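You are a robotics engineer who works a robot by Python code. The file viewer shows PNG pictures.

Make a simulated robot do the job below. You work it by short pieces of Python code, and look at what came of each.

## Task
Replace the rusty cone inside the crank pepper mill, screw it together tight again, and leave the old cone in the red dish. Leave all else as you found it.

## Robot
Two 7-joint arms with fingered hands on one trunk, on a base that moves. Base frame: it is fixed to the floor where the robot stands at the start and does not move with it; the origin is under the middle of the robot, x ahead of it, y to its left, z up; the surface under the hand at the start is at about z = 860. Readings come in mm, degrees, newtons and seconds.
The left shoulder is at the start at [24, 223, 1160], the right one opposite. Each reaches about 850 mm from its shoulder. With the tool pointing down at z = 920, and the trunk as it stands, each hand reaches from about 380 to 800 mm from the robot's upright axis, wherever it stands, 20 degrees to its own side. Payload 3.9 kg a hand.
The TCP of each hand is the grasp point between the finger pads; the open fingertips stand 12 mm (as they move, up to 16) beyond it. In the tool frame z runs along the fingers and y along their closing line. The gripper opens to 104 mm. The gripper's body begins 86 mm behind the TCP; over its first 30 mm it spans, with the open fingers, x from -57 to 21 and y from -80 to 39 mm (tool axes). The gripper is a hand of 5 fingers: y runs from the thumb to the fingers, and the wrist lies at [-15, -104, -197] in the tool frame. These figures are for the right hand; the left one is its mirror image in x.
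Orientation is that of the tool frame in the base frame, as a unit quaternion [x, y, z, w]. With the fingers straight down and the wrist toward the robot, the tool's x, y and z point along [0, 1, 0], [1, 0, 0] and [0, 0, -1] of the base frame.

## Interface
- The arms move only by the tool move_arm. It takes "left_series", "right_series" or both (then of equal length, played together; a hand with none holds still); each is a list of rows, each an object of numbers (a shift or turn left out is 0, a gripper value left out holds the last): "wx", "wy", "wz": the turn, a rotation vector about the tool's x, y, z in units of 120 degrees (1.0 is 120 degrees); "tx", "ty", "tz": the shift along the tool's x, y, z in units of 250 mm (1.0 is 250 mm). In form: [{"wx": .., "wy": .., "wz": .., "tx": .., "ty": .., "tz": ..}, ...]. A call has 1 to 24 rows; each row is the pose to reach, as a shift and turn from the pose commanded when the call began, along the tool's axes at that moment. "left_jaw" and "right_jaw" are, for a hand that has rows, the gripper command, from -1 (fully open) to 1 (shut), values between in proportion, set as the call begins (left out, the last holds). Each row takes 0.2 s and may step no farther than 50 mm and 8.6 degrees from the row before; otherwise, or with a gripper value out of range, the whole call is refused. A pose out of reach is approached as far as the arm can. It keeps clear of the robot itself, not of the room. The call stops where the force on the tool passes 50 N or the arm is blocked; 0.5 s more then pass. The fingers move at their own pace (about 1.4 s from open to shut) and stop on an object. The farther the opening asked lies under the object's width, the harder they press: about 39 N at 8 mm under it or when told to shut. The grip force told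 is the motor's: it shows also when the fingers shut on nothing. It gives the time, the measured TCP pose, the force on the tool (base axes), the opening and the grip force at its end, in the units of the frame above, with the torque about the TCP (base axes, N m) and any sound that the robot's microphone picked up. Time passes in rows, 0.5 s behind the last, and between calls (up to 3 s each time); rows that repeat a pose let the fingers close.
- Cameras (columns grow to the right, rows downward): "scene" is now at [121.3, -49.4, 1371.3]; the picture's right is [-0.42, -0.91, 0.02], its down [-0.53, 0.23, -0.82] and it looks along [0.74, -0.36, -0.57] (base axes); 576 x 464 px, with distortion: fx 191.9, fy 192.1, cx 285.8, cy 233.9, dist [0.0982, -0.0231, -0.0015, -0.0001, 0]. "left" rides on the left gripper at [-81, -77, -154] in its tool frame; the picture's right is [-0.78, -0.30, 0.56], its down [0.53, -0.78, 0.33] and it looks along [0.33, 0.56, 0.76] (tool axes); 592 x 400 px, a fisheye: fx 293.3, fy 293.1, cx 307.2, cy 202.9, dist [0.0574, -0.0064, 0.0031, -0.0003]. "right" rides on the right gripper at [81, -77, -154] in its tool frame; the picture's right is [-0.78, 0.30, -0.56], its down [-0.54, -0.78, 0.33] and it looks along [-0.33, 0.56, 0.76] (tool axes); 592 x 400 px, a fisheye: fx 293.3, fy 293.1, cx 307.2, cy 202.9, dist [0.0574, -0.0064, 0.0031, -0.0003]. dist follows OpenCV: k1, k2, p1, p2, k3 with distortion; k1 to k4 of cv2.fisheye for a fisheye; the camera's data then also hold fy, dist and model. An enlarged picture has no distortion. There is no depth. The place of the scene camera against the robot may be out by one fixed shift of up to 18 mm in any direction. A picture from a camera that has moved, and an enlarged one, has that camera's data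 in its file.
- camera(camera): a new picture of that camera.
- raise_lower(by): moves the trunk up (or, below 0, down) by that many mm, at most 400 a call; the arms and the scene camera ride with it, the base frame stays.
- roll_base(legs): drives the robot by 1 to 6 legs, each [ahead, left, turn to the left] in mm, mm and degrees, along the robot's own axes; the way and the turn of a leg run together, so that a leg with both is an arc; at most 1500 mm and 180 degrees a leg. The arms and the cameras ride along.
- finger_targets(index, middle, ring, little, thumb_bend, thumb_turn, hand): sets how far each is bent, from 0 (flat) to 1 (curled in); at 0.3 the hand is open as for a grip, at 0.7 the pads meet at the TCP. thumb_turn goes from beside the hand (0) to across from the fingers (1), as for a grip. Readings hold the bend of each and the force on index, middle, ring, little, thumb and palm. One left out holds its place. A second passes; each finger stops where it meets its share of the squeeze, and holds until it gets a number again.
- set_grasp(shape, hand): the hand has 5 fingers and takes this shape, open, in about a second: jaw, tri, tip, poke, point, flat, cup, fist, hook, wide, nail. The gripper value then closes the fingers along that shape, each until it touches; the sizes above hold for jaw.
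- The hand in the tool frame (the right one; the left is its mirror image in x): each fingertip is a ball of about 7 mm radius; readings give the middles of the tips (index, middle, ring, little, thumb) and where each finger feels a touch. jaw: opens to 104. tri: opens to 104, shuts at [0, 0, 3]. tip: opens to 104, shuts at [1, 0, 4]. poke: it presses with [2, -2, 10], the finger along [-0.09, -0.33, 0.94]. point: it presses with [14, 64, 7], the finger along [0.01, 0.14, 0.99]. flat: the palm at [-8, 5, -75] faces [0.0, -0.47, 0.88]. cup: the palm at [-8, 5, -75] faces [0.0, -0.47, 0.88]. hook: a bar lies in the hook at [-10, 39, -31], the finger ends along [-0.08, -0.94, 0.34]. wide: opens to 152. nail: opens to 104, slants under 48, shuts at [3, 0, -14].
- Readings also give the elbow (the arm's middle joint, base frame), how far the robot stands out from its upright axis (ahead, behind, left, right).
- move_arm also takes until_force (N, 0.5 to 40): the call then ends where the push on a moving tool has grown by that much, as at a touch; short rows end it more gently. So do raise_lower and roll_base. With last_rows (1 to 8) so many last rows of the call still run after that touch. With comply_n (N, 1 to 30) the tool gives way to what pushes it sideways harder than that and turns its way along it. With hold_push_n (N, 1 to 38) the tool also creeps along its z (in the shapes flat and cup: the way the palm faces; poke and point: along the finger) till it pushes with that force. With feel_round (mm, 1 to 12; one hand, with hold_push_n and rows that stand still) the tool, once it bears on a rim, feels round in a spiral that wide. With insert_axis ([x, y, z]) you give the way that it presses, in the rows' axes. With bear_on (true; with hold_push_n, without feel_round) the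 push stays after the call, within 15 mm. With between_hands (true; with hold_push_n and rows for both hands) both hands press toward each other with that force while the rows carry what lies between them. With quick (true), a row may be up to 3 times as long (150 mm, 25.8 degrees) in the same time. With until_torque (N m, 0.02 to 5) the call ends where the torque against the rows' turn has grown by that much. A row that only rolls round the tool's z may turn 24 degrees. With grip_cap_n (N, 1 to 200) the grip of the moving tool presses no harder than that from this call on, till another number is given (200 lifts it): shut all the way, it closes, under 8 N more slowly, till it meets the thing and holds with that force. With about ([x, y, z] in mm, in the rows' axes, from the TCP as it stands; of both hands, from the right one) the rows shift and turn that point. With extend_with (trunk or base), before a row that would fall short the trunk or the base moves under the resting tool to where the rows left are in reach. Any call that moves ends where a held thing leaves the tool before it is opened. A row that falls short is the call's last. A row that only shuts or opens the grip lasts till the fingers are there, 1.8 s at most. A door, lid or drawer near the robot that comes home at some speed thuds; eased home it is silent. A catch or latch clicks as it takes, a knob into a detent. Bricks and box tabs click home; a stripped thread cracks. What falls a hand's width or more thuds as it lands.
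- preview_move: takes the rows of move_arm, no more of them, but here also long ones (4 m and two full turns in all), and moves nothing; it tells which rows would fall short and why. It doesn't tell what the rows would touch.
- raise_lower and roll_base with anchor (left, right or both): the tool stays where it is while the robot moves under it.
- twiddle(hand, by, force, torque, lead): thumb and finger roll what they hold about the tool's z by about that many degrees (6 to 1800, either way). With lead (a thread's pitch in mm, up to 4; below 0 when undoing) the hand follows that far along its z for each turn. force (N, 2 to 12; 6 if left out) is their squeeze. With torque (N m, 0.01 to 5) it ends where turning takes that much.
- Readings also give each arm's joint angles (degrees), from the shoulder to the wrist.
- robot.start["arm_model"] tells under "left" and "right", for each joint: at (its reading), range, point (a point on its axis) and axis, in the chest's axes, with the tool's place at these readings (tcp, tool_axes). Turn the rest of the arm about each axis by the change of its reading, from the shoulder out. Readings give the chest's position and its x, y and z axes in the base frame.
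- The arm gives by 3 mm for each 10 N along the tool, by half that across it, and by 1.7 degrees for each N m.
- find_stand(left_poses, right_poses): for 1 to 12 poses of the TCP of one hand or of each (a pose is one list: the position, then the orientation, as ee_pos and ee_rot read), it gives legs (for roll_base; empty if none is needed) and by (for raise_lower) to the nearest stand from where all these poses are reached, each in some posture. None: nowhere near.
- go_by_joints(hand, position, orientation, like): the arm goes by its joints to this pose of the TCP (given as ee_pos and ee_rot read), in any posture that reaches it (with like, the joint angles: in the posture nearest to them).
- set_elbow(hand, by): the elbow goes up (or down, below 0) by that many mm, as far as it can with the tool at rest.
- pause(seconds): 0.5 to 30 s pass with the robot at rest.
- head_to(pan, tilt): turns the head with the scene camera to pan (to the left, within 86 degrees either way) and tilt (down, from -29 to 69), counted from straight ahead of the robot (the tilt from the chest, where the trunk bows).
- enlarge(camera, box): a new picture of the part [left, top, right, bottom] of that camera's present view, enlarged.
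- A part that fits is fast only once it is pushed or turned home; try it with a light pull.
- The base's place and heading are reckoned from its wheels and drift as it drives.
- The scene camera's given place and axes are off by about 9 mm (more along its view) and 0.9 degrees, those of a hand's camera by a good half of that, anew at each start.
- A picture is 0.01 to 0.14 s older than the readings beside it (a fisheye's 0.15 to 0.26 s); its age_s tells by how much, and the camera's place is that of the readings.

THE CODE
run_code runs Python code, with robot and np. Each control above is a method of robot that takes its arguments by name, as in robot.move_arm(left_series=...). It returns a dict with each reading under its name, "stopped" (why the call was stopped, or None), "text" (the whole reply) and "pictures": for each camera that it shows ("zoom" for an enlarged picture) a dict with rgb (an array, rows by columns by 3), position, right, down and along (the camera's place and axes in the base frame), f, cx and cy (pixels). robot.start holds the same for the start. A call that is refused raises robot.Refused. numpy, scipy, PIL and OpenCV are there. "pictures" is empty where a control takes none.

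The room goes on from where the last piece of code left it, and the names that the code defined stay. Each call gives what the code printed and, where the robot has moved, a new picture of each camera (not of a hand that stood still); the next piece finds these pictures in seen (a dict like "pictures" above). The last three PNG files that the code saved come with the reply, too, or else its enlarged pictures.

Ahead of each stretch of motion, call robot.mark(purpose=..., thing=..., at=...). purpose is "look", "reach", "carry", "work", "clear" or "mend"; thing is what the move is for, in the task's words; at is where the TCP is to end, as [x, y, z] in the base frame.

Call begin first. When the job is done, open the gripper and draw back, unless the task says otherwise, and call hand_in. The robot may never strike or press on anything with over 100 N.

Request:
begin()

```text
The code runs in /workdir/runs/start0.
time: 0.0
left_ee_pos: [419.8, 125.1, 1044.8]
left_ee_rot: [0.707, 0.707, -0.001, -0.001]
left_ft_force: [0.7, 0.7, 0.4]
left_wrist_torque: [-0.01, 0.02, -0.01]
left_finger_gap: 103.7
left_grasp_force: 0.0
left_shape: jaw
left_bend: [0.3, 0.3, 0.3, 0.3, 0.3, 0.97]
left_finger forces: [0.1, 0.0, 0.0, 0.0, 0.0, 0.0]
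left_fingertips: [[-7.0, 57.3, 3.0], [11.2, 58.1, 3.5], [27.0, 60.4, -0.9], [43.6, 57.1, -19.8], [0.5, -59.4, 1.8]]
left_joint angles: [73.7, 34.3, -50.0, 128.2, 53.5, -115.2, 69.1]
left_elbow: [295.1, 395.3, 1077.9]
right_ee_pos: [427.6, -241.4, 1107.2]
right_ee_rot: [0.708, 0.706, 0.0, -0.002]
right_ft_force: [-0.4, -0.4, 0.2]
right_wrist_torque: [-0.01, 0.01, 0.01]
right_finger_gap: 103.6
right_grasp_force: 0.1
right_shape: jaw
right_bend: [0.3, 0.3, 0.3, 0.3, 0.3, 0.97]
right_finger forces: [0.0, 0.0, 0.0, 0.0, 0.0, 0.1]
right_fingertips: [[5.6, 57.8, 2.7], [-10.7, 59.9, 3.6], [-29.0, 59.3, 0.3], [-43.5, 57.1, -18.9], [-0.4, -58.8, 2.0]]
right_joint angles: [72.5, 47.9, -31.6, 123.8, 64.1, -115.2, 51.1]
right_elbow: [245.0, -457.0, 1099.1]
trunk travel left (down, up): [-276.0, 115.0]
robot x, y, heading: [-1.6, -3.2, -0.1]
stands out: [503.0, 381.0, 471.0, 539.0]
chest position: [-15.2, 0.1, 1160.5]
chest axes: [[0.9987, 0.0, -0.0506], [0.0, 1.0, 0.0005], [0.0506, -0.0005, 0.9987]]
head pan, tilt: [-24.9, 32.2]
at 0 s; pictures: scene, right, left
```

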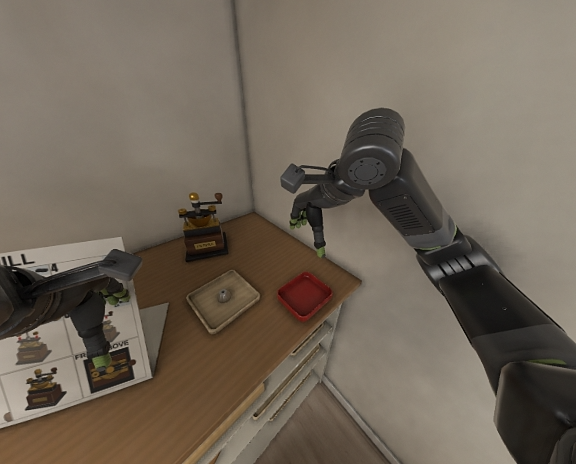

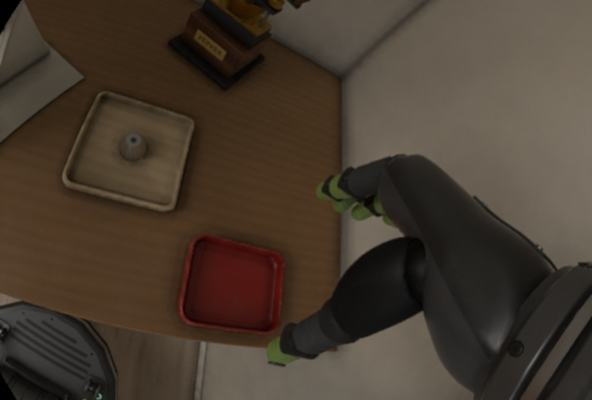

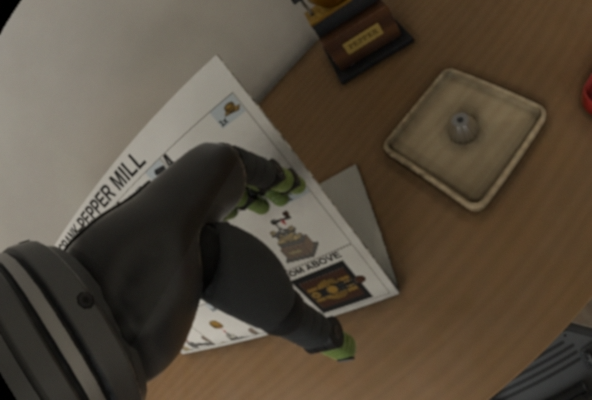

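```python
print(robot.start.keys())
for k,v in robot.start['pictures'].items():
    print(k,{a:(b if a!='rgb' else b.shape) for a,b in v.items()})
print(robot.start['arm_model'])
r1=robot.enlarge(camera='scene',box=[160,180,256,270])
r2=robot.enlarge(camera='scene',box=[0,230,180,430])
print(r1['text'])
```

```text
dict_keys(['stopped', 'text', 'time', 'left_ee_pos', 'left_ee_rot', 'left_ft_force', 'left_wrist_torque', 'left_finger_gap', 'left_grasp_force', 'left_shape', 'left_bend', 'left_finger forces', 'left_fingertips', 'left_joint angles', 'left_elbow', 'right_ee_pos', 'right_ee_rot', 'right_ft_force', 'right_wrist_torque', 'right_finger_gap', 'right_grasp_force', 'right_shape', 'right_bend', 'right_finger forces', 'right_fingertips', 'right_joint angles', 'right_elbow', 'trunk travel left (down, up)', 'robot x, y, heading', 'stands out', 'chest position', 'chest axes', 'head pan, tilt', 'pictures', 'arm_model'])
scene {'position': array([ 121.3,  -49.4, 1371.3]), 'right': array([-0.4208, -0.9069,  0.0209]), 'down': array([-0.5256,  0.225 , -0.8205]), 'along': array([ 0.7394, -0.3562, -0.5713]), 'f': 191.9, 'cx': 285.8, 'cy': 233.9, 'fy': 192.1, 'dist': array([ 0.0982, -0.0231, -0.0015, -0.0001,  0.    ]), 'model': 'radial', 'age_s': 0.029, 'rgb': (464, 576, 3)}
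right {'position': array([ 350.2, -159. , 1260.9]), 'right': array([ 0.2961, -0.7766,  0.5562]), 'down': array([-0.7783, -0.5337, -0.3309]), 'along': array([ 0.5538, -0.3349, -0.7624]), 'f': 293.3, 'cx': 307.2, 'cy': 202.9, 'fy': 293.1, 'dist': array([ 0.0574, -0.0064,  0.0031, -0.0003]), 'model': 'fisheye', 'age_s': 0.184, 'rgb': (400, 592, 3)}
left {'position': array([ 341.4,   42.6, 1198.5]), 'right': array([-0.296 , -0.7763, -0.5566]), 'down': array([-0.7776,  0.5343, -0.3315]), 'along': array([ 0.5547,  0.3347, -0.7617]), 'f': 293.3, 'cx': 307.2, 'cy': 202.9, 'fy': 293.1, 'dist': array([ 0.0574, -0.0064,  0.0031, -0.0003]), 'model': 'fisheye', 'age_s': 0.255, 'rgb': (400, 592, 3)}
{'left': {'at': [73.73, 34.25, -49.99, 128.24, 53.49, -115.17, 69.11], 'range': [[-66.0, 170.0], [-23.0, 147.0], [-147.0, 147.0], [2.0, 144.0], [-164.0, 164.0], [-115.0, 115.0], [-172.0, 172.0]], 'point': [[38.6, 154.1, 0.5], [38.6, 223.7, 0.5], [116.6, 279.0, -22.2], [310.5, 395.3, -65.3], [327.9, 314.5, -11.1], [322.7, 140.7, 98.6], [358.0, 140.7, 56.4]], 'axis': [[0.0, -1.0, 0.0005], [0.2791, 0.0005, 0.9603], [-0.7937, -0.5627, 0.231], [0.1337, -0.5319, -0.8362], [0.0252, 0.8453, -0.5337], [-0.7167, -0.3569, -0.5991], [-0.6414, 0.0004, 0.7672]], 'slides': [False, False, False, False, False, False, False], 'tcp': [437.0, 125.6, -93.1], 'tool_axes': [[-0.0001, 1.0, -0.0005], [0.9987, 0.0001, 0.0506], [0.0506, -0.0005, -0.9987]]}, 'right': {'at': [72.48, 47.86, -31.55, 123.8, 64.13, -115.17, 51.14], 'range': [[-66.0, 170.0], [-23.0, 147.0], [-147.0, 147.0], [2.0, 144.0], [-164.0, 164.0], [-115.0, 115.0], [-172.0, 172.0]], 'point': [[38.6, -152.9, 0.7], [38.6, -222.4, 0.7], [101.5, -295.3, -19.0], [260.8, -458.4, -51.2], [294.3, -398.6, 20.0], [328.0, -253.7, 162.0], [363.3, -253.8, 119.8]],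 'axis': [[0.0, -1.0, 0.0005], [-0.2999, -0.0005, -0.954], [0.64, -0.7417, -0.2008], [-0.4459, -0.5714, 0.689], [0.164, 0.7046, 0.6904], [0.5972, -0.628, 0.499], [0.6409, -0.0005, -0.7676]], 'slides': [False, False, False, False, False, False, False], 'tcp': [442.2, -238.8, -29.8], 'tool_axes': [[0.0009, 1.0, 0.0001], [0.9988, -0.0009, 0.0499], [0.0499, 0.0, -0.9988]]}}
5.17 times; it has an f, cx and cy of its own
at 0 s; pictures: 002_zoom.png, 003_zoom.png
```

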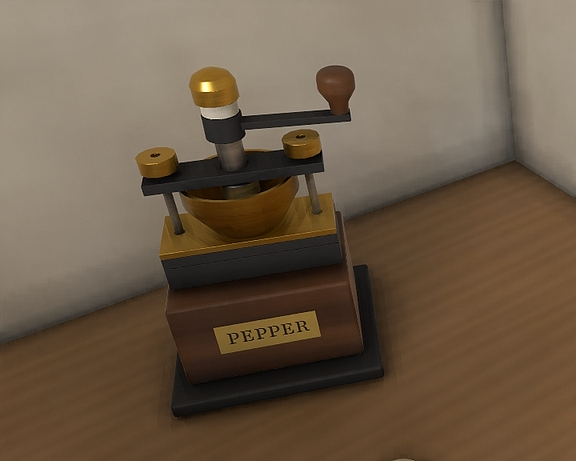

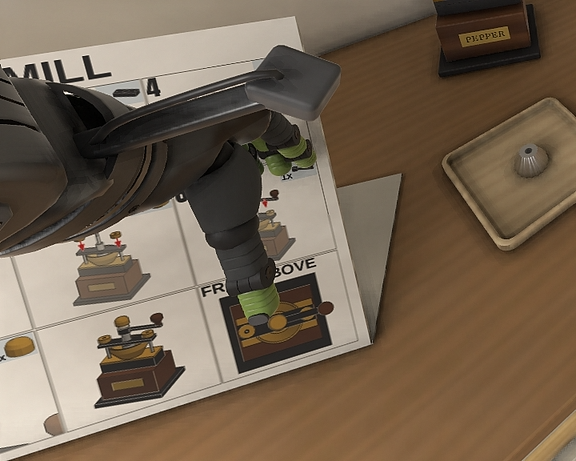

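```python
r1=robot.enlarge(camera='left',box=[150,40,420,370])
r2=robot.enlarge(camera='scene',box=[180,260,270,340])
r3=robot.enlarge(camera='right',box=[160,0,320,100])
```

```text
at 0 s; pictures: 004_zoom.png, 005_zoom.png, 006_zoom.png
```

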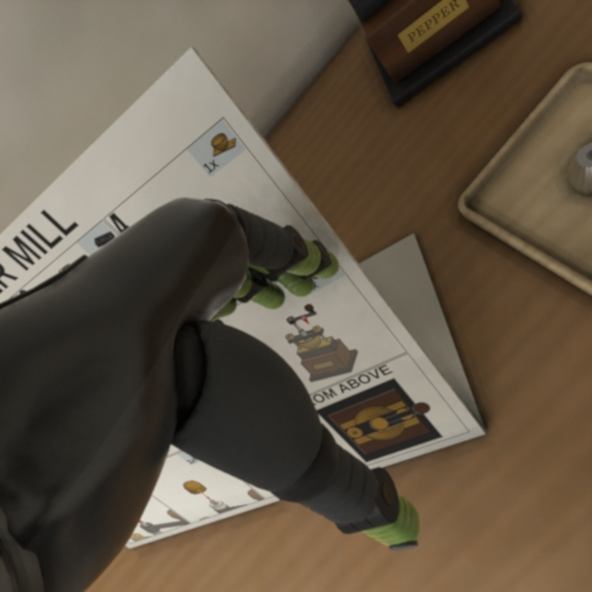

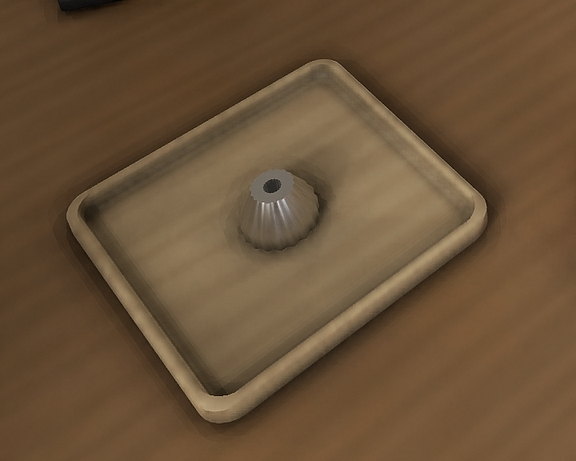

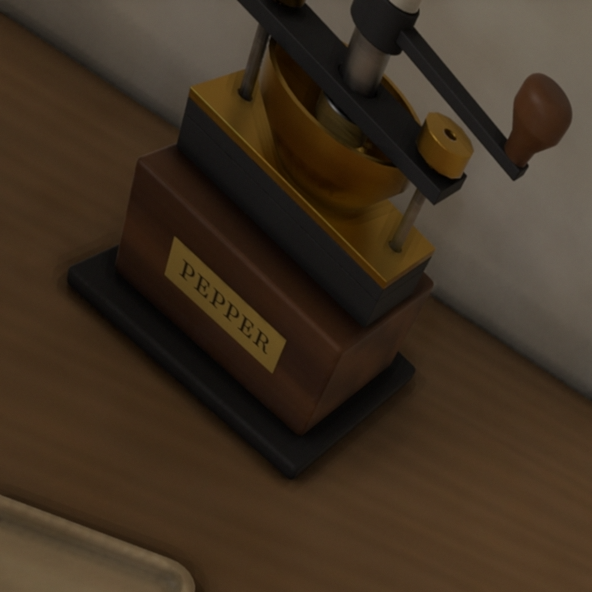

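```python
import cv2, numpy as np
from scipy.spatial.transform import Rotation as Rot
from PIL import Image, ImageDraw
np.set_printoptions(precision=1,suppress=True,linewidth=150)
def ray(p,u,v):
    fy=p.get('fy',p['f'])
    K=np.array([[p['f'],0,p['cx']],[0,fy,p['cy']],[0,0,1.]])
    pt=np.array([[[u,v]]],float)
    m=p.get('model')
    if m=='fisheye': x,y=cv2.fisheye.undistortPoints(pt,K,np.array(p['dist'],float))[0,0]
    elif m=='radial' : x,y=cv2.undistortPointsIter(pt,K,np.array(p['dist'],float),None,None,(3,100,1e-9))[0,0]
    else: x,y=(u-p['cx'])/p['f'],(v-p['cy'])/fy
    d=x*np.array(p['right'])+y*np.array(p['down'])+np.array(p['along'])
    return np.array(p['position'],float),d/np.linalg.norm(d)
def proj(p,P):
    P=np.atleast_2d(np.array(P,float))-np.array(p['position'])
    M=np.array([p['right'],p['down'],p['along']])
    c=P@M.T
    fy=p.get('fy',p['f'])
    K=np.array([[p['f'],0,p['cx']],[0,fy,p['cy']],[0,0,1.]])
    m=p.get('model')
    if m=='fisheye': o=cv2.fisheye.projectPoints(c.reshape(-1,1,3),np.zeros(3),np.zeros(3),K,np.array(p['dist'],float))[0].reshape(-1,2)
    elif m=='radial': o=cv2.projectPoints(c.reshape(-1,1,3),np.zeros(3),np.zeros(3),K,np.array(p['dist'],float))[0].reshape(-1,2)
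    else: o=np.c_[c[:,0]/c[:,2]*p['f']+p['cx'],c[:,1]/c[:,2]*fy+p['cy']]
    return o
def onz(p,u,v,z):
    o,d=ray(p,u,v); return o+d*(z-o[2])/d[2]
def tri(obs):
    A=np.zeros((3,3));b=np.zeros(3);rs=[]
    for p,u,v in obs:
        o,d=ray(p,u,v);M=np.eye(3)-np.outer(d,d);A+=M;b+=M@o;rs.append((o,d))
    X=np.linalg.solve(A,b)
    return X,np.array([np.linalg.norm((X-o)-d*((X-o)@d)) for o,d in rs])
S=robot.start['pictures']
z_tray=r2['pictures']['zoom']; z_millR=r3['pictures']['zoom']; z_L=r1['pictures']['zoom']
print({a:(b if a!='rgb' else b.shape) for a,b in z_tray.items()})
print('cone top',tri([(z_tray,272,185),(S['right'],133.5,140),(S['left'],463,124)]))
print('tray corner near',tri([(z_tray,215,412),(S['right'],64,180),(S['left'],478,210)]))
print('mill base L',tri([(S['scene'],186,262),(S['right'],169,43),(S['left'],343,82)]))
print('mill base R',tri([(S['scene'],227,253),(S['right'],224,88),(S['left'],412,42)]))
print('dish',tri([(S['scene'],305,296),(S['right'],232,284)]))
print('card top right',tri([(S['scene'],122,237),(S['left'],217,54)]))
print('card bottom right',tri([(S['scene'],152,377),(S['left'],398,293)]))
print('card bottom left',onz(S['left'],182,354,860))
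print('table corner',onz(S['scene'],362,281,860),onz(S['scene'],254,211,860),onz(S['scene'],195,464,860))
```

```text
{'position': array([ 121.3,  -49.4, 1371.3]), 'right': array([-0.4, -0.9,  0. ]), 'down': array([-0.5,  0.2, -0.8]), 'along': array([ 0.7, -0.4, -0.6]), 'f': 1133.8, 'cx': 637.4, 'cy': -150.6, 'age_s': 0.029, 'rgb': (461, 576, 3)}
cone top (array([540.4, -47.9, 887.7]), array([3.6, 2.5, 5.9]))
tray corner near (array([445.4,  -1.9, 866.8]), array([0.8, 2.3, 3. ]))
mill base L (array([766.2,  46.6, 857.5]), array([3.9, 1.6, 3. ]))
mill base R (array([749.5, -95.5, 858.8]), array([4. , 1.3, 5.1]))
dish (array([ 448.8, -275.6,  858.6]), array([4.4, 4.4]))
card top right (array([ 567.9,  107. , 1119.7]), array([2.7, 2.7]))
card bottom right (array([408. , 124.8, 858. ]), array([0.2, 0.2]))
card bottom left [460.1 551.1 860. ]
table corner [ 422.8 -489.9  860. ] [1054.3 -299.2  860. ] [239.5  49.  860. ]
at 0 s; pictures: none, as the robot has not moved
```

```python
from scipy.spatial.transform import Slerp
last=dict(robot.start)
def upd(r,show=None):
    global last
    for k,v in r.items():
        if k not in('pictures',): last[k]=v
    return r
def pose(h):
    return np.array(last[h+'_ee_pos'],float),Rot.from_quat(last[h+'_ee_rot'])
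R0=Rot.from_matrix(np.array([[0,1,0],[1,0,0],[0,0,-1.]]).T)
def Rz(a): return Rot.from_euler('z',a,degrees=True)
def Ry(a): return Rot.from_euler('y',a,degrees=True)
def Rx(a): return Rot.from_euler('x',a,degrees=True)
def row(p0,r0,p,r):
    t=r0.inv().apply(np.array(p,float)-p0)/250.;w=np.degrees((r0.inv()*r).as_rotvec())/120.
    return dict(tx=float(t[0]),ty=float(t[1]),tz=float(t[2]),wx=float(w[0]),wy=float(w[1]),wz=float(w[2]))
def plan(h,wps,step=40.,ang=7.5,n=None,ease=True,start=None):
    """poses along waypoints [(p,R)], corners rounded a little"""
    p0,r0=start if start else pose(h)
    P=[p0]+[np.array(w[0],float) for w in wps];Rs=[r0]
    for w in wps: Rs.append(w[1] if w[1] is not None else Rs[-1])
    L=[max(np.linalg.norm(P[i+1]-P[i])/step,np.degrees((Rs[i].inv()*Rs[i+1]).magnitude())/ang,1e-6) for i in range(len(P)-1)]
    c=np.r_[0,np.cumsum(L)];T=c[-1]
    if n is None: n=max(1,int(np.ceil(T+(1.0 if ease and T>1.5 else 0))))
    if ease and n>=3:
        w=np.ones(n);w[0]=0.6;w[-1]=0.45
        s=np.cumsum(w)/w.sum()*T
    else: s=np.arange(1,n+1)/n*T
    s=np.minimum(s,T)
    sl=Slerp(c,Rot.concatenate(Rs));P=np.array(P)
    return [(np.array([np.interp(x,c,P[:,k]) for k in range(3)]),sl([x])[0]) for x in s]
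def rows_of(h,ps,start=None):
    p0,r0=start if start else pose(h)
    return [row(p0,r0,p,r) for p,r in ps]
def brief(r,hs=('left','right')):
    print('t',r.get('time'),'stopped:',r.get('stopped'))
    for h in hs:
        if h+'_ee_pos' in r:
            R=Rot.from_quat(r[h+'_ee_rot']).as_matrix()
            print(h,'pos',r[h+'_ee_pos'],'y',np.round(R[:,1],3).tolist(),'z',np.round(R[:,2],3).tolist(),'F',r[h+'_ft_force'],'T',r[h+'_wrist_torque'],'gap',r[h+'_finger_gap'],'grip',r[h+'_grasp_force'],'ff',r[h+'_finger forces'])
            print('   joints',r[h+'_joint angles'],'elbow',r[h+'_elbow'])
def prev(h,wps):
    p0,r0=pose(h)
    return robot.preview_move(**{h+'_series':[row(p0,r0,p,r) for p,r in wps]})['text']
print(prev('left',[([330,480,1100],Rz(20)*R0)]))
print(prev('left',[([300,450,1000],Rz(20)*R0)]))
print(prev('right',[([800,-30,1080],R0)]))
print(prev('right',[([800,-30,980],R0)]))
print(prev('left',[([800,-30,1080],R0)]))
```

```text
every row is in reach
left fingertips at the last pose, as now bent (base frame): [[384.0, 494.0, 1098.0], [379.0, 510.0, 1097.0], [374.0, 527.0, 1101.0], [366.0, 540.0, 1120.0], [272.0, 460.0, 1099.0]]
every row is in reach
left fingertips at the last pose, as now bent (base frame): [[354.0, 464.0, 998.0], [349.0, 480.0, 997.0], [345.0, 497.0, 1001.0], [337.0, 510.0, 1020.0], [242.0, 430.0, 999.0]]
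right hand would fall short: row 1 (row 1: the arm is stretched; short by 76.0 mm and 0.0 degrees; no clear posture reaches the last pose from here; it does with the base 200.0 mm ahead and 0.0 to the left; with extend_with the robot looks for a place from which the rows are in reach)
right fingertips at the last pose, as now bent (base frame): [[856.0, -21.0, 1079.0], [857.0, -38.0, 1078.0], [857.0, -55.0, 1082.0], [855.0, -70.0, 1101.0], [739.0, -27.0, 1080.0]]
right hand would fall short: row 1 (row 1: the arm is stretched; short by 68.0 mm and 0.0 degrees; no clear posture reaches the last pose from here; it does with the base 100.0 mm ahead and 0.0 to the left and the trunk moved by -150.0; with extend_with the robot looks for a place from which the rows are in reach)
right fingertips at the last pose, as now bent (base frame): [[856.0, -21.0, 979.0], [857.0, -38.0, 978.0], [857.0, -55.0, 982.0], [855.0, -70.0, 1001.0], [739.0, -28.0, 980.0]]
left hand would fall short: row 1 (row 1: the arm is stretched; short by 88.0 mm and 0.0 degrees; no clear posture reaches the last pose from here; it does with the base 200.0 mm ahead and 0.0 to the left; with extend_with the robot looks for a place from which the rows are in reach)
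left fingertips at the last pose, as now bent (base frame): [[856.0, -36.0, 1080.0], [857.0, -19.0, 1079.0], [858.0, -2.0, 1083.0], [854.0, 13.0, 1102.0], [739.0, -30.0, 1080.0]]
at 0 s; pictures: scene
```

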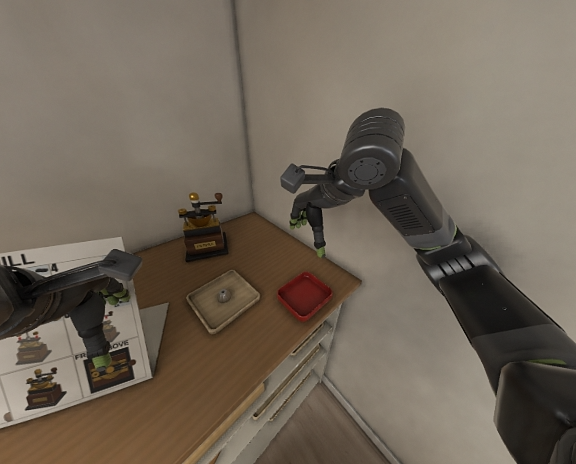

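```python
robot.mark(purpose='look',thing='instruction card of the pepper mill',at=last['left_ee_pos'])
r=upd(robot.head_to(pan=15,tilt=36))
print(r['text'])
```

```text
time: 1.5
left_ee_pos: [420.1, 125.0, 1044.8]
left_ee_rot: [0.707, 0.707, 0.0, -0.002]
left_ft_force: [0.5, -0.7, -0.1]
left_wrist_torque: [-0.05, 0.03, 0.0]
left_finger_gap: 103.7
left_grasp_force: 0.0
left_shape: jaw
left_bend: [0.3, 0.3, 0.3, 0.3, 0.3, 0.97]
left_finger forces: [0.0, 0.1, 0.1, 0.0, 0.0, 0.0]
left_fingertips: [[-7.0, 57.3, 3.0], [11.2, 58.1, 3.5], [27.0, 60.4, -0.9], [43.6, 57.1, -19.8], [0.5, -59.4, 1.8]]
left_joint angles: [73.8, 34.2, -50.0, 128.1, 53.5, -115.2, 69.1]
left_elbow: [292.9, 395.3, 1080.5]
right_ee_pos: [427.9, -241.5, 1106.9]
right_ee_rot: [0.708, 0.706, 0.0, -0.002]
right_ft_force: [-0.6, -0.2, -0.5]
right_wrist_torque: [0.02, 0.01, 0.01]
right_finger_gap: 103.6
right_grasp_force: 0.1
right_shape: jaw
right_bend: [0.3, 0.3, 0.3, 0.3, 0.3, 0.97]
right_finger forces: [0.0, 0.0, 0.0, 0.0, 0.0, 0.0]
right_fingertips: [[5.6, 57.8, 2.7], [-10.7, 59.9, 3.6], [-29.0, 59.3, 0.3], [-43.5, 57.1, -18.9], [-0.4, -58.8, 2.0]]
right_joint angles: [72.4, 47.9, -31.6, 123.7, 64.1, -115.1, 51.1]
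right_elbow: [245.1, -459.6, 1096.8]
trunk travel left (down, up): [-276.0, 115.0]
robot x, y, heading: [-1.6, -3.2, -0.1]
stands out: [504.0, 381.0, 471.0, 539.0]
chest position: [-15.2, 0.1, 1160.5]
chest axes: [[0.9987, 0.0, -0.0506], [0.0, 1.0, 0.0005], [0.0506, -0.0005, 0.9987]]
head pan, tilt: [15.0, 35.9]
at 1 s; pictures: scene
```

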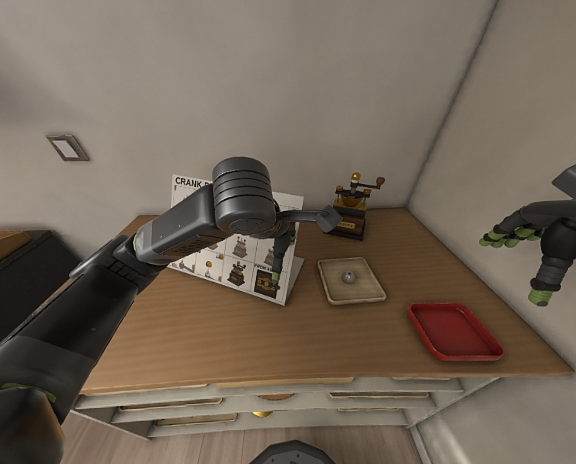

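```python
def go(h,wps,jaw=None,step=40.,ang=7.5,n=None,ease=True,start=None,quiet=False,**kw):
    ps=plan(h,wps,step,ang,n,ease,start)
    assert len(ps)<=24,len(ps)
    a={h+'_series':rows_of(h,ps,start)}
    if jaw is not None: a[h+'_jaw']=jaw
    r=upd(robot.move_arm(**a,**kw))
    if not quiet: brief(r,(h,))
    return r
S1=seen['scene']
robot.mark(purpose='look',thing='instruction card of the pepper mill',at=[280,430,1050])
r=go('left',[([280,430,1050],Rz(20)*R0)])
S2=r['pictures']
a=robot.enlarge(camera='scene',box=[150,165,320,315])
```

```text
t 4.4 stopped: None
left pos [276.2, 430.0, 1051.3] y [0.94, 0.341, -0.001] z [0.001, -0.006, -1.0] F [-0.4, -0.5, 0.3] T [0.0, 0.03, 0.01] gap 103.7 grip 0.0 ff [0.1, 0.0, 0.1, 0.1, 0.1, 0.1]
   joints [76.2, 117.8, -56.4, 139.9, 82.6, -70.1, 48.7] elbow [-105.5, 521.5, 1207.7]
at 4 s; pictures: scene, left, 016_zoom.png
```

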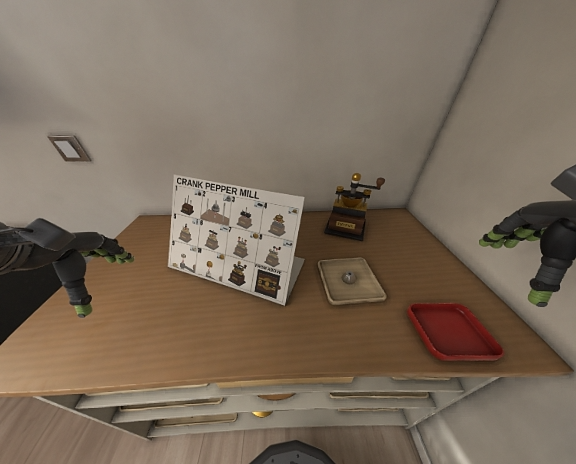

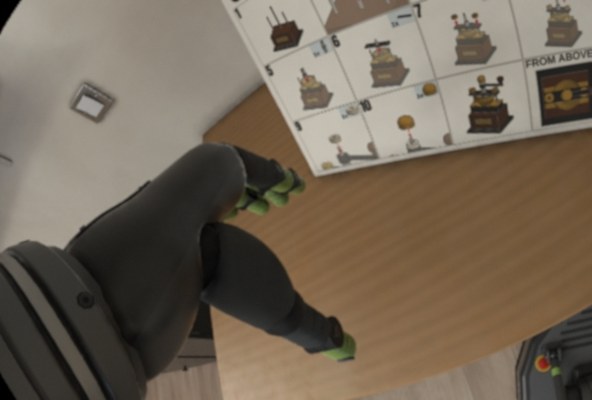

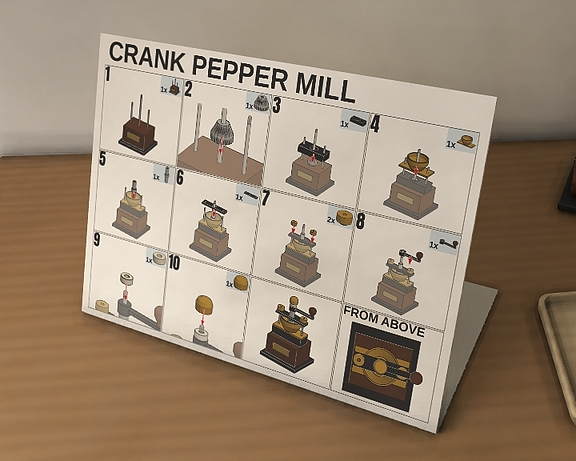

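```python
def zoom(cam,box):
    return robot.enlarge(camera=cam,box=[float(x) for x in box])['pictures']['zoom']
def save(img,name,scale=1):
    im=Image.fromarray(np.asarray(img).astype(np.uint8))
    if scale!=1: im=im.resize((int(im.width*scale),int(im.height*scale)),Image.LANCZOS)
    im.save(name)
c1=zoom('scene',[168,180,236,235]);c2=zoom('scene',[228,188,302,247]);c3=zoom('scene',[166,215,236,271])
save(c1['rgb'],'c1.png',2);save(c2['rgb'],'c2.png',2);save(c3['rgb'],'c3.png',2)
```

```text
at 4 s; pictures: c1.png, c2.png, c3.png
```

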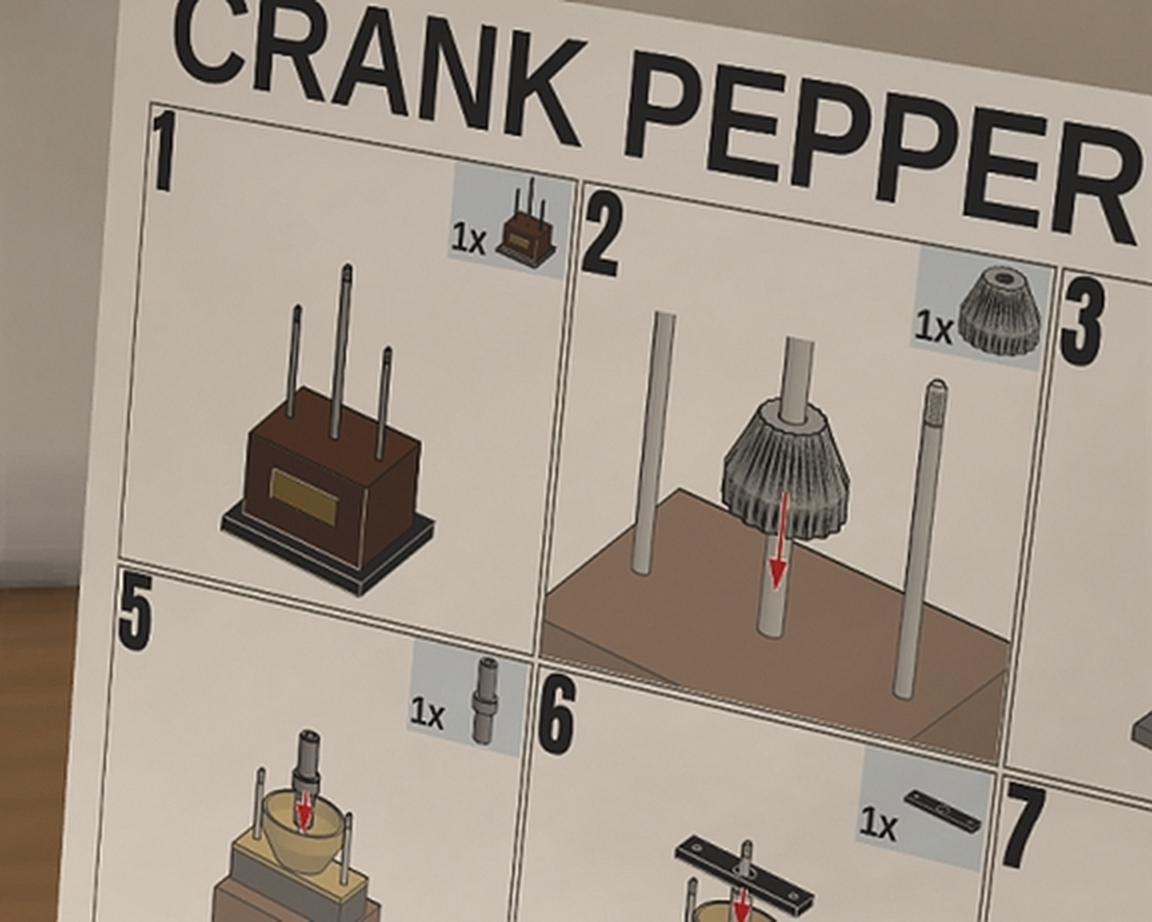

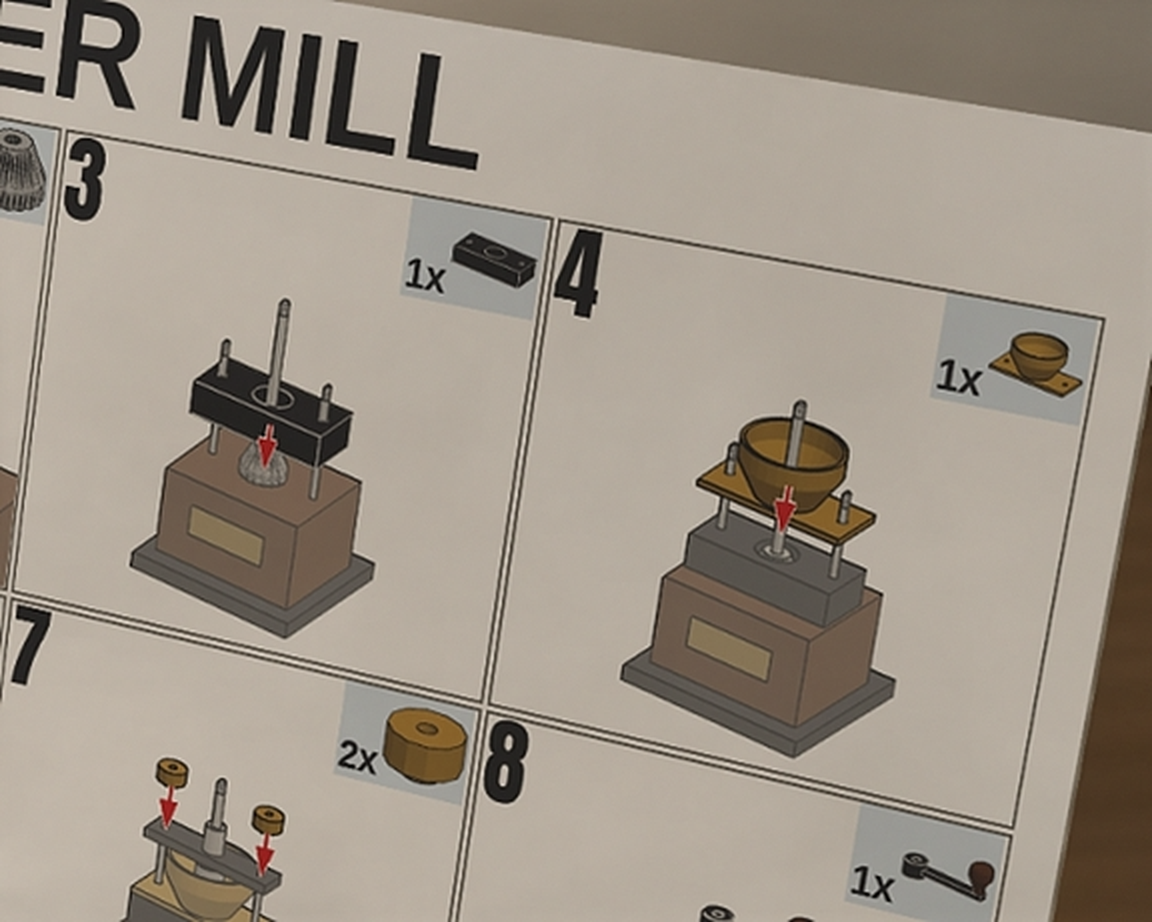

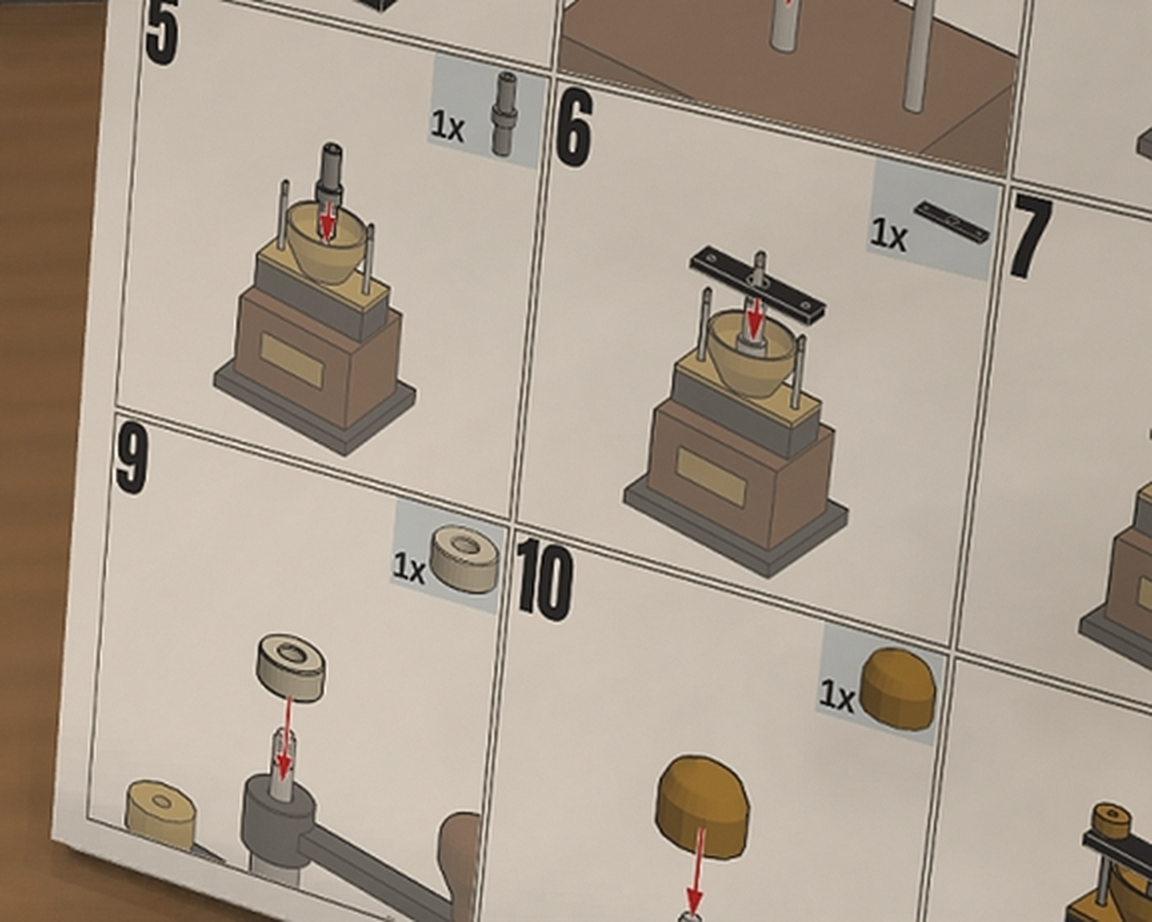

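```python
c4=zoom('scene',[220,225,300,303]);c5=zoom('left',[290,40,450,180]);m2=zoom('scene',[312,165,402,245])
save(c4['rgb'],'c4.png',2);save(c5['rgb'],'c5.png',1.7);save(m2['rgb'],'m2.png',2)
```

```text
at 4 s; pictures: c4.png, c5.png, m2.png
```

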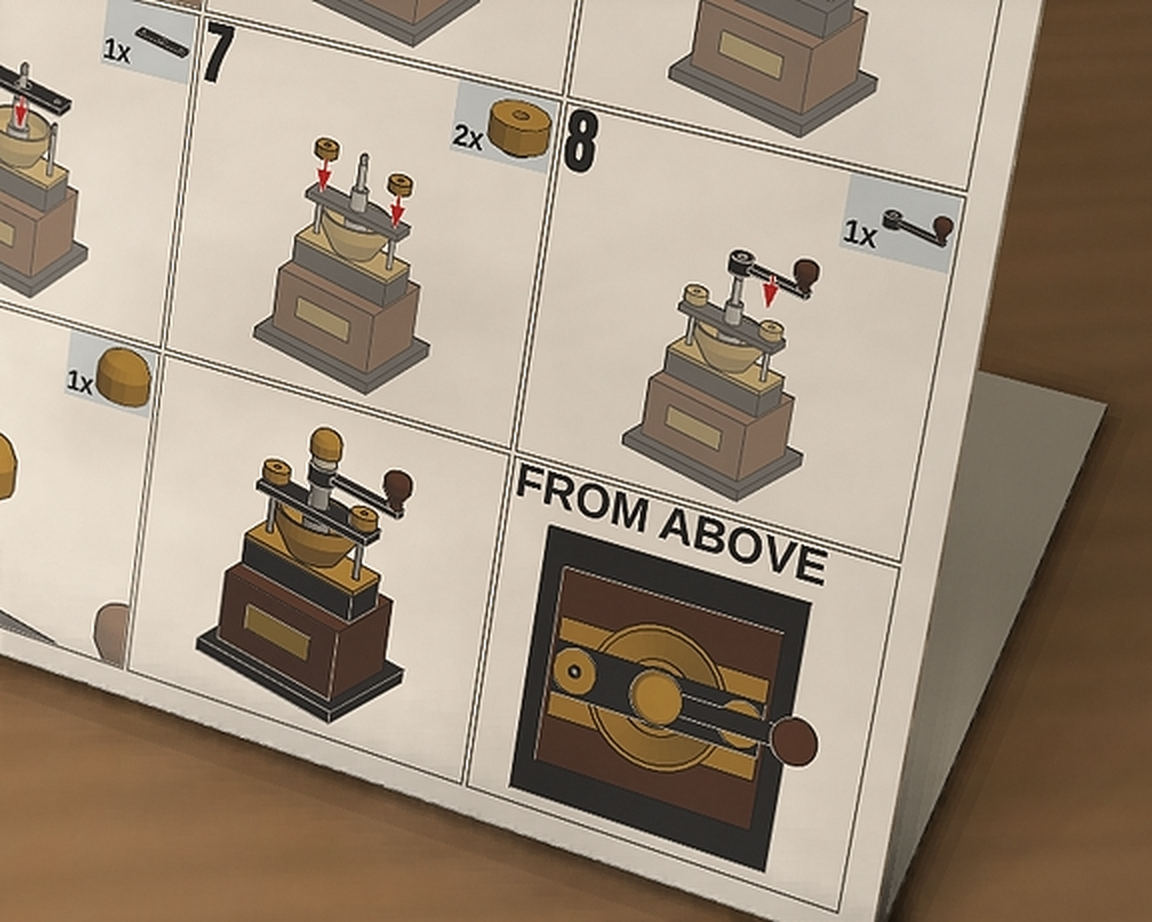

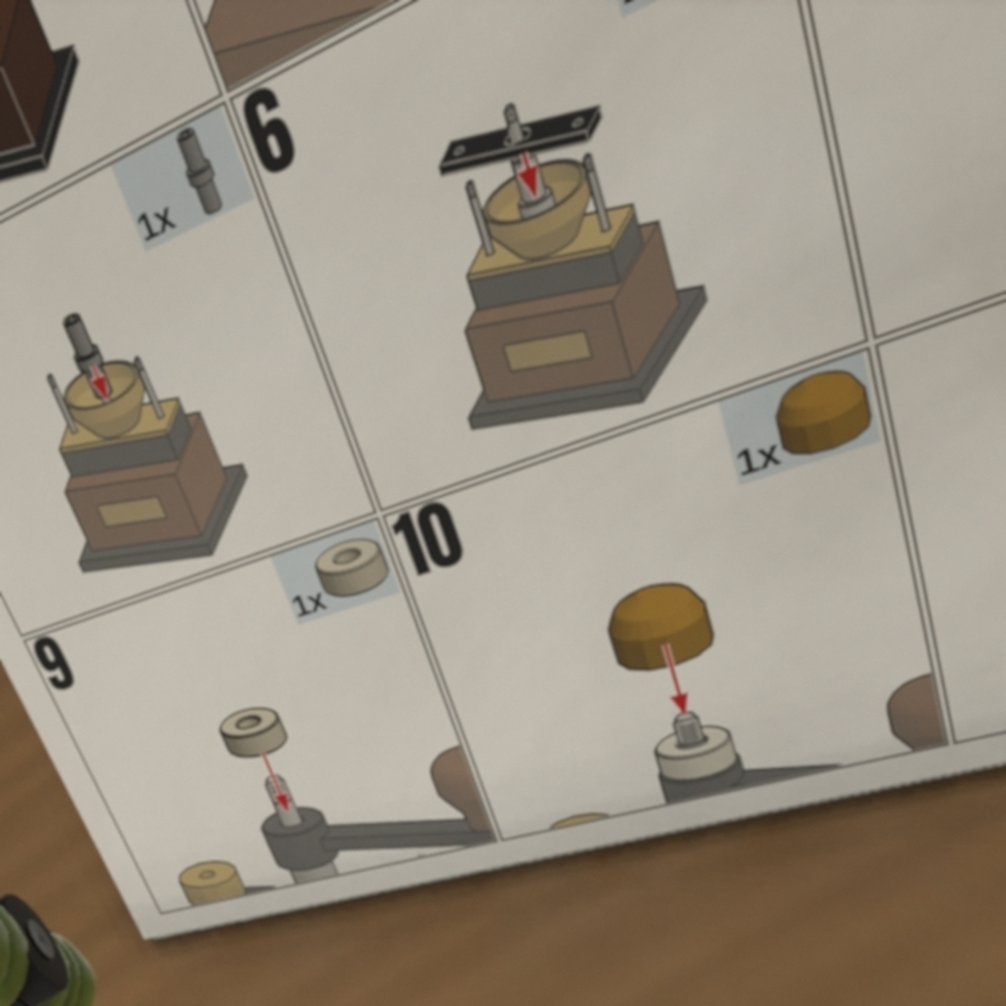

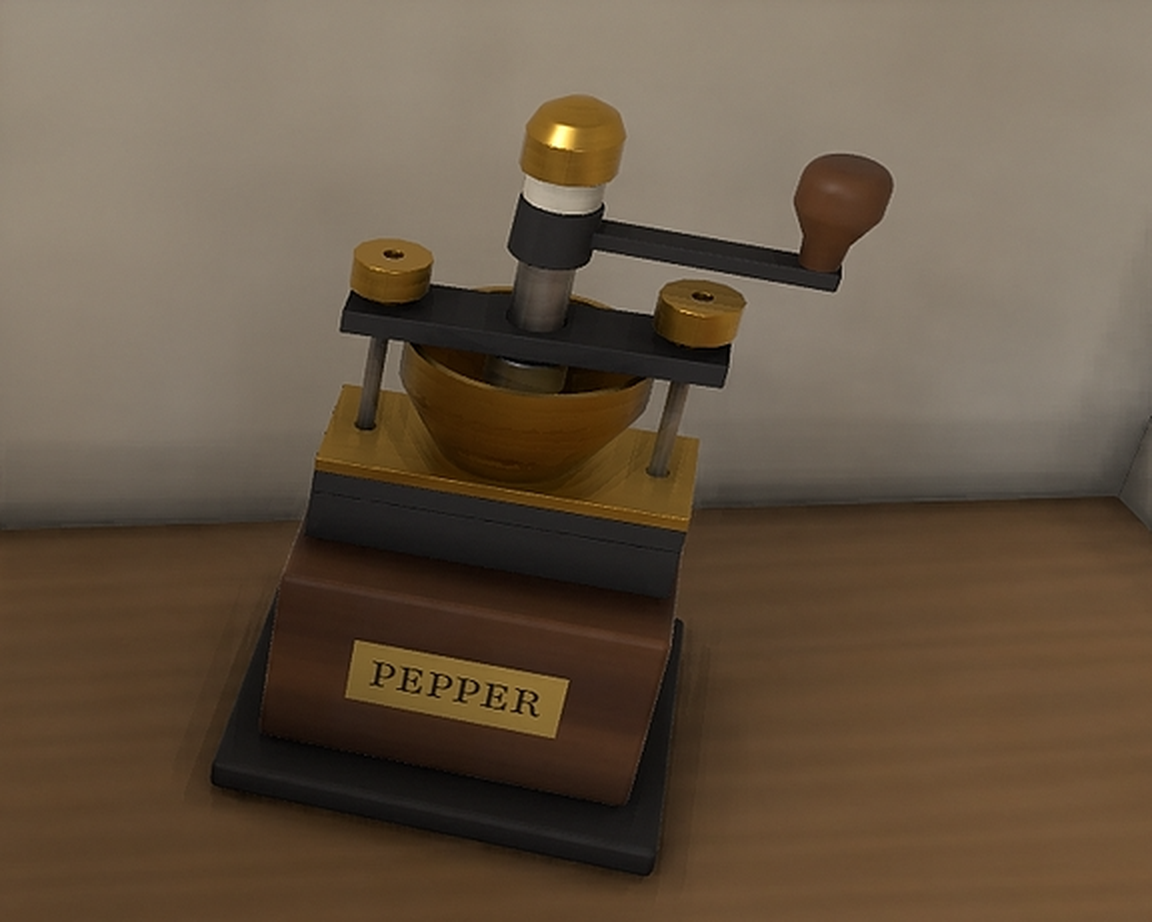

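```python
sc=S2['scene']
print({a:(b if a!='rgb' else b.shape) for a,b in sc.items()})
th=np.radians(17);U=np.array([np.cos(th),np.sin(th),0]);V=np.array([-np.sin(th),np.cos(th),0])
def uv(P): return np.round([P@U,P@V,P[2]],0)
for n,(u,v,z) in dict(tfr=(575,372,860),tfm=(300,377,860),tfl=(5,390,860),tbr=(407,207,860),tbl=(140,214,860),cabfr=(408,425,0),cabfl=(150,437,0),cabm=(280,429,0),wallfloor=(420,460,0),base0=(290,441,0),base200=(290,441,200),base300=(290,441,300),base400=(290,441,400)).items():
    P=onz(sc,u,v,z);print(n,P,uv(P))
b1=zoom('scene',[200,360,440,464]);b2=zoom('left',[470,270,592,400]);b3=zoom('right',[0,280,240,400])
```

```text
Traceback (most recent call last):
  File "code9", line 2, in <module>
    sc=S2['scene']
       ~~^^^^^^^^^
KeyError: 'scene'
at 4 s; pictures: none, as the robot has not moved
```

```python
def cam(c): return robot.camera(camera=c)['pictures'][c]
sc=cam('scene');L2=cam('left');S2={'scene':sc,'left':L2}
print({a:(b if a!='rgb' else b.shape) for a,b in sc.items()})
th=np.radians(17);U=np.array([np.cos(th),np.sin(th),0]);V=np.array([-np.sin(th),np.cos(th),0])
def uv(P): return np.round([P@U,P@V,P[2]],0)
for n,(u,v,z) in dict(tfr=(575,372,860),tfm=(300,377,860),tfl=(5,390,860),tbr=(407,207,860),tbl=(140,214,860),cabfr=(408,425,0),cabfl=(150,437,0),cabm=(280,429,0),wallfloor=(420,460,0),base0=(290,441,0),base200=(290,441,200),base300=(290,441,300),base400=(290,441,400)).items():
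    P=onz(sc,u,v,z);print(n,P,uv(P))
b1=zoom('scene',[200,360,440,464]);b2=zoom('left',[470,270,592,400]);b3=zoom('right',[0,280,240,400])
```

```text
{'position': array([ 122. ,   30.1, 1364.9]), 'right': array([ 0.3, -1. , -0. ]), 'down': array([-0.6, -0.2, -0.8]), 'along': array([ 0.8,  0.2, -0.6]), 'f': 191.9, 'cx': 285.8, 'cy': 233.9, 'fy': 192.1, 'dist': array([ 0.1, -0. , -0. , -0. ,  0. ]), 'model': 'radial', 'age_s': 0.028, 'rgb': (464, 576, 3)}
tfr [ 433.3 -500.7  860. ] [ 268. -606.  860.]
tfm [266.3  43.7 860. ] [267. -36. 860.]
tfl [105.1 616.7 860. ] [281. 559. 860.]
tbr [1074.7 -314.4  860. ] [ 936. -615.  860.]
tbl [706.9 898.  860. ] [939. 652. 860.]
cabfr [ 473.5 -474.7    0. ] [ 314. -592.    0.]
cabfl [117.3 713.    0. ] [321. 648.   0.]
cabm [290.5 121.3   0. ] [313.  31.   0.]
wallfloor [ 368.5 -500.     0. ] [ 206. -586.    0.]
base0 [266.3  65.2   0. ] [274. -16.   0.]
base200 [245.2  60.  200. ] [252. -14. 200.]
base300 [234.6  57.5 300. ] [241. -14. 300.]
base400 [224.   54.9 400. ] [230. -13. 400.]
at 4 s; pictures: 026_zoom.png, 027_zoom.png, 028_zoom.png
```

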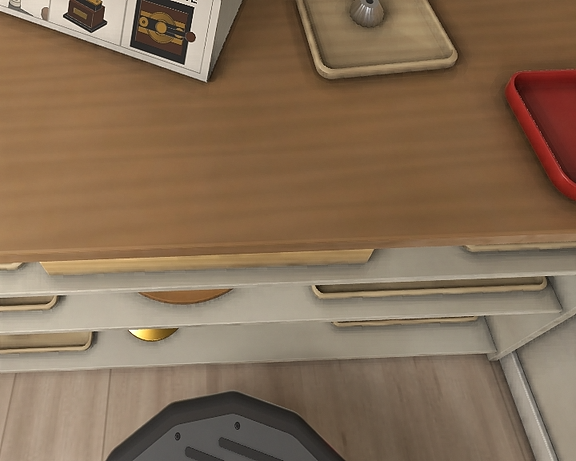

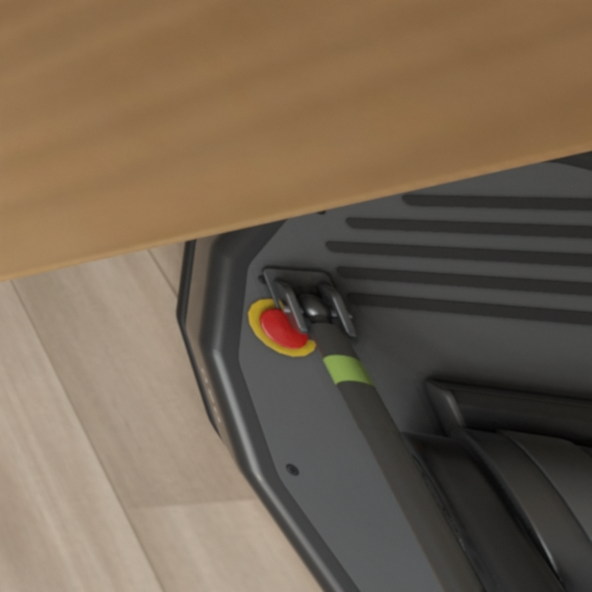

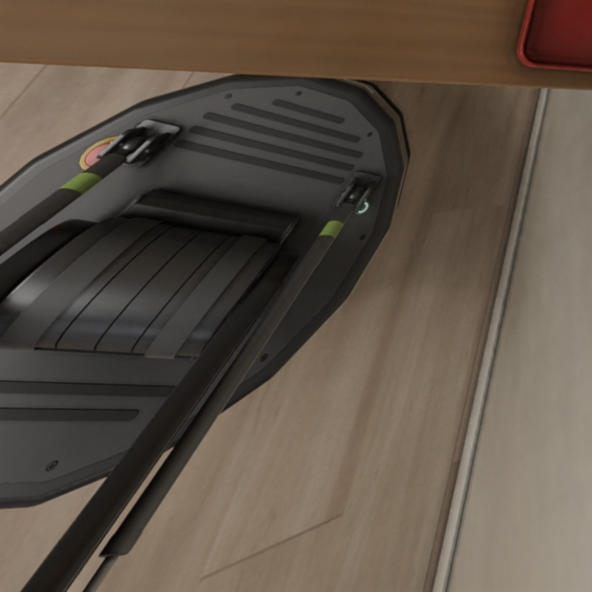

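```python
import time,glob,json
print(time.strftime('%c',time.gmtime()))
print(sorted(glob.glob('*')))
print(Image.open('002_zoom.png').info)
# card plane
cz=a['pictures']['zoom']
BL=onz(cz,82,311,860);BR=onz(cz,437,433,860);print(BL,BR,np.linalg.norm(BL-BR))
e1=(BR-BL)/np.linalg.norm(BR-BL)
def onplane(p,u,v,P0,n):
    o,d=ray(p,u,v);return o+d*((P0-o)@n)/(d@n)
TL=onplane(cz,101,34,BL,e1);TR=onplane(cz,497,96,BR,e1);print(TL,TR,np.linalg.norm(TL-BL),np.linalg.norm(TR-BR))
e2=((TL-BL)+(TR-BR));e2/=np.linalg.norm(e2)
def rect(p,a0,a1,b0,b1,s=8):
    A,B=np.meshgrid(np.arange(a0,a1,1/s),np.arange(b1,b0,-1/s))
    P=BL+A[...,None]*e1+B[...,None]*e2
    q=proj(p,P.reshape(-1,3)).reshape(A.shape+(2,)).astype(np.float32)
    return cv2.remap(p['rgb'],q[...,0],q[...,1],cv2.INTER_CUBIC)
W=np.linalg.norm(BR-BL)
ca=zoom('scene',[250,262,286,302])
save(rect(ca,W*0.72,W,0,115),'above.png')
```

```text
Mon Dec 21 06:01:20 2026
['c1.png', 'c2.png', 'c3.png', 'c4.png', 'c5.png', 'm2.png', 'now.json', 'pics', 'printed.txt']
Traceback (most recent call last):
  File "code11", line 5, in <module>
    print(Image.open('002_zoom.png').info)
          ~~~~~~~~~~^^^^^^^^^^^^^^^^
FileNotFoundError: [Errno 2] No such file or directory: '002_zoom.png'
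at 4 s; pictures: none, as the robot has not moved
```

```python
cz=a['pictures']['zoom']
BL=onz(cz,82,311,860);BR=onz(cz,437,433,860);print(BL,BR,np.linalg.norm(BL-BR))
e1=(BR-BL)/np.linalg.norm(BR-BL)
def onplane(p,u,v,P0,n):
    o,d=ray(p,u,v);return o+d*((P0-o)@n)/(d@n)
TL=onplane(cz,101,34,BL,e1);TR=onplane(cz,497,96,BR,e1);print(TL,TR,np.linalg.norm(TL-BL),np.linalg.norm(TR-BR))
e2=((TL-BL)+(TR-BR));e2/=np.linalg.norm(e2)
def rect(p,a0,a1,b0,b1,s=8):
    A,B=np.meshgrid(np.arange(a0,a1,1/s),np.arange(b1,b0,-1/s))
    P=BL+A[...,None]*e1+B[...,None]*e2
    q=proj(p,P.reshape(-1,3)).reshape(A.shape+(2,)).astype(np.float32)
    return cv2.remap(p['rgb'],q[...,0],q[...,1],cv2.INTER_CUBIC)
W=np.linalg.norm(BR-BL)
ca=zoom('scene',[250,262,286,302])
save(rect(ca,W*0.72,W,0,115),'above.png')
cb=zoom('scene',[172,184,234,228])
save(rect(cb,0,W*0.52,170,290,6),'p12.png')
cc=zoom('scene',[168,212,230,256])
save(rect(cc,0,W*0.52,90,195,6),'p56.png')
```

```text
[459.2 543.2 860. ] [414.7 116.5 860. ] 429.001826548417
[ 611.5  527.3 1124.5] [ 560.3  101.3 1132.4] 305.60058391162187 309.2052821907235
at 4 s; pictures: above.png, p12.png, p56.png
```

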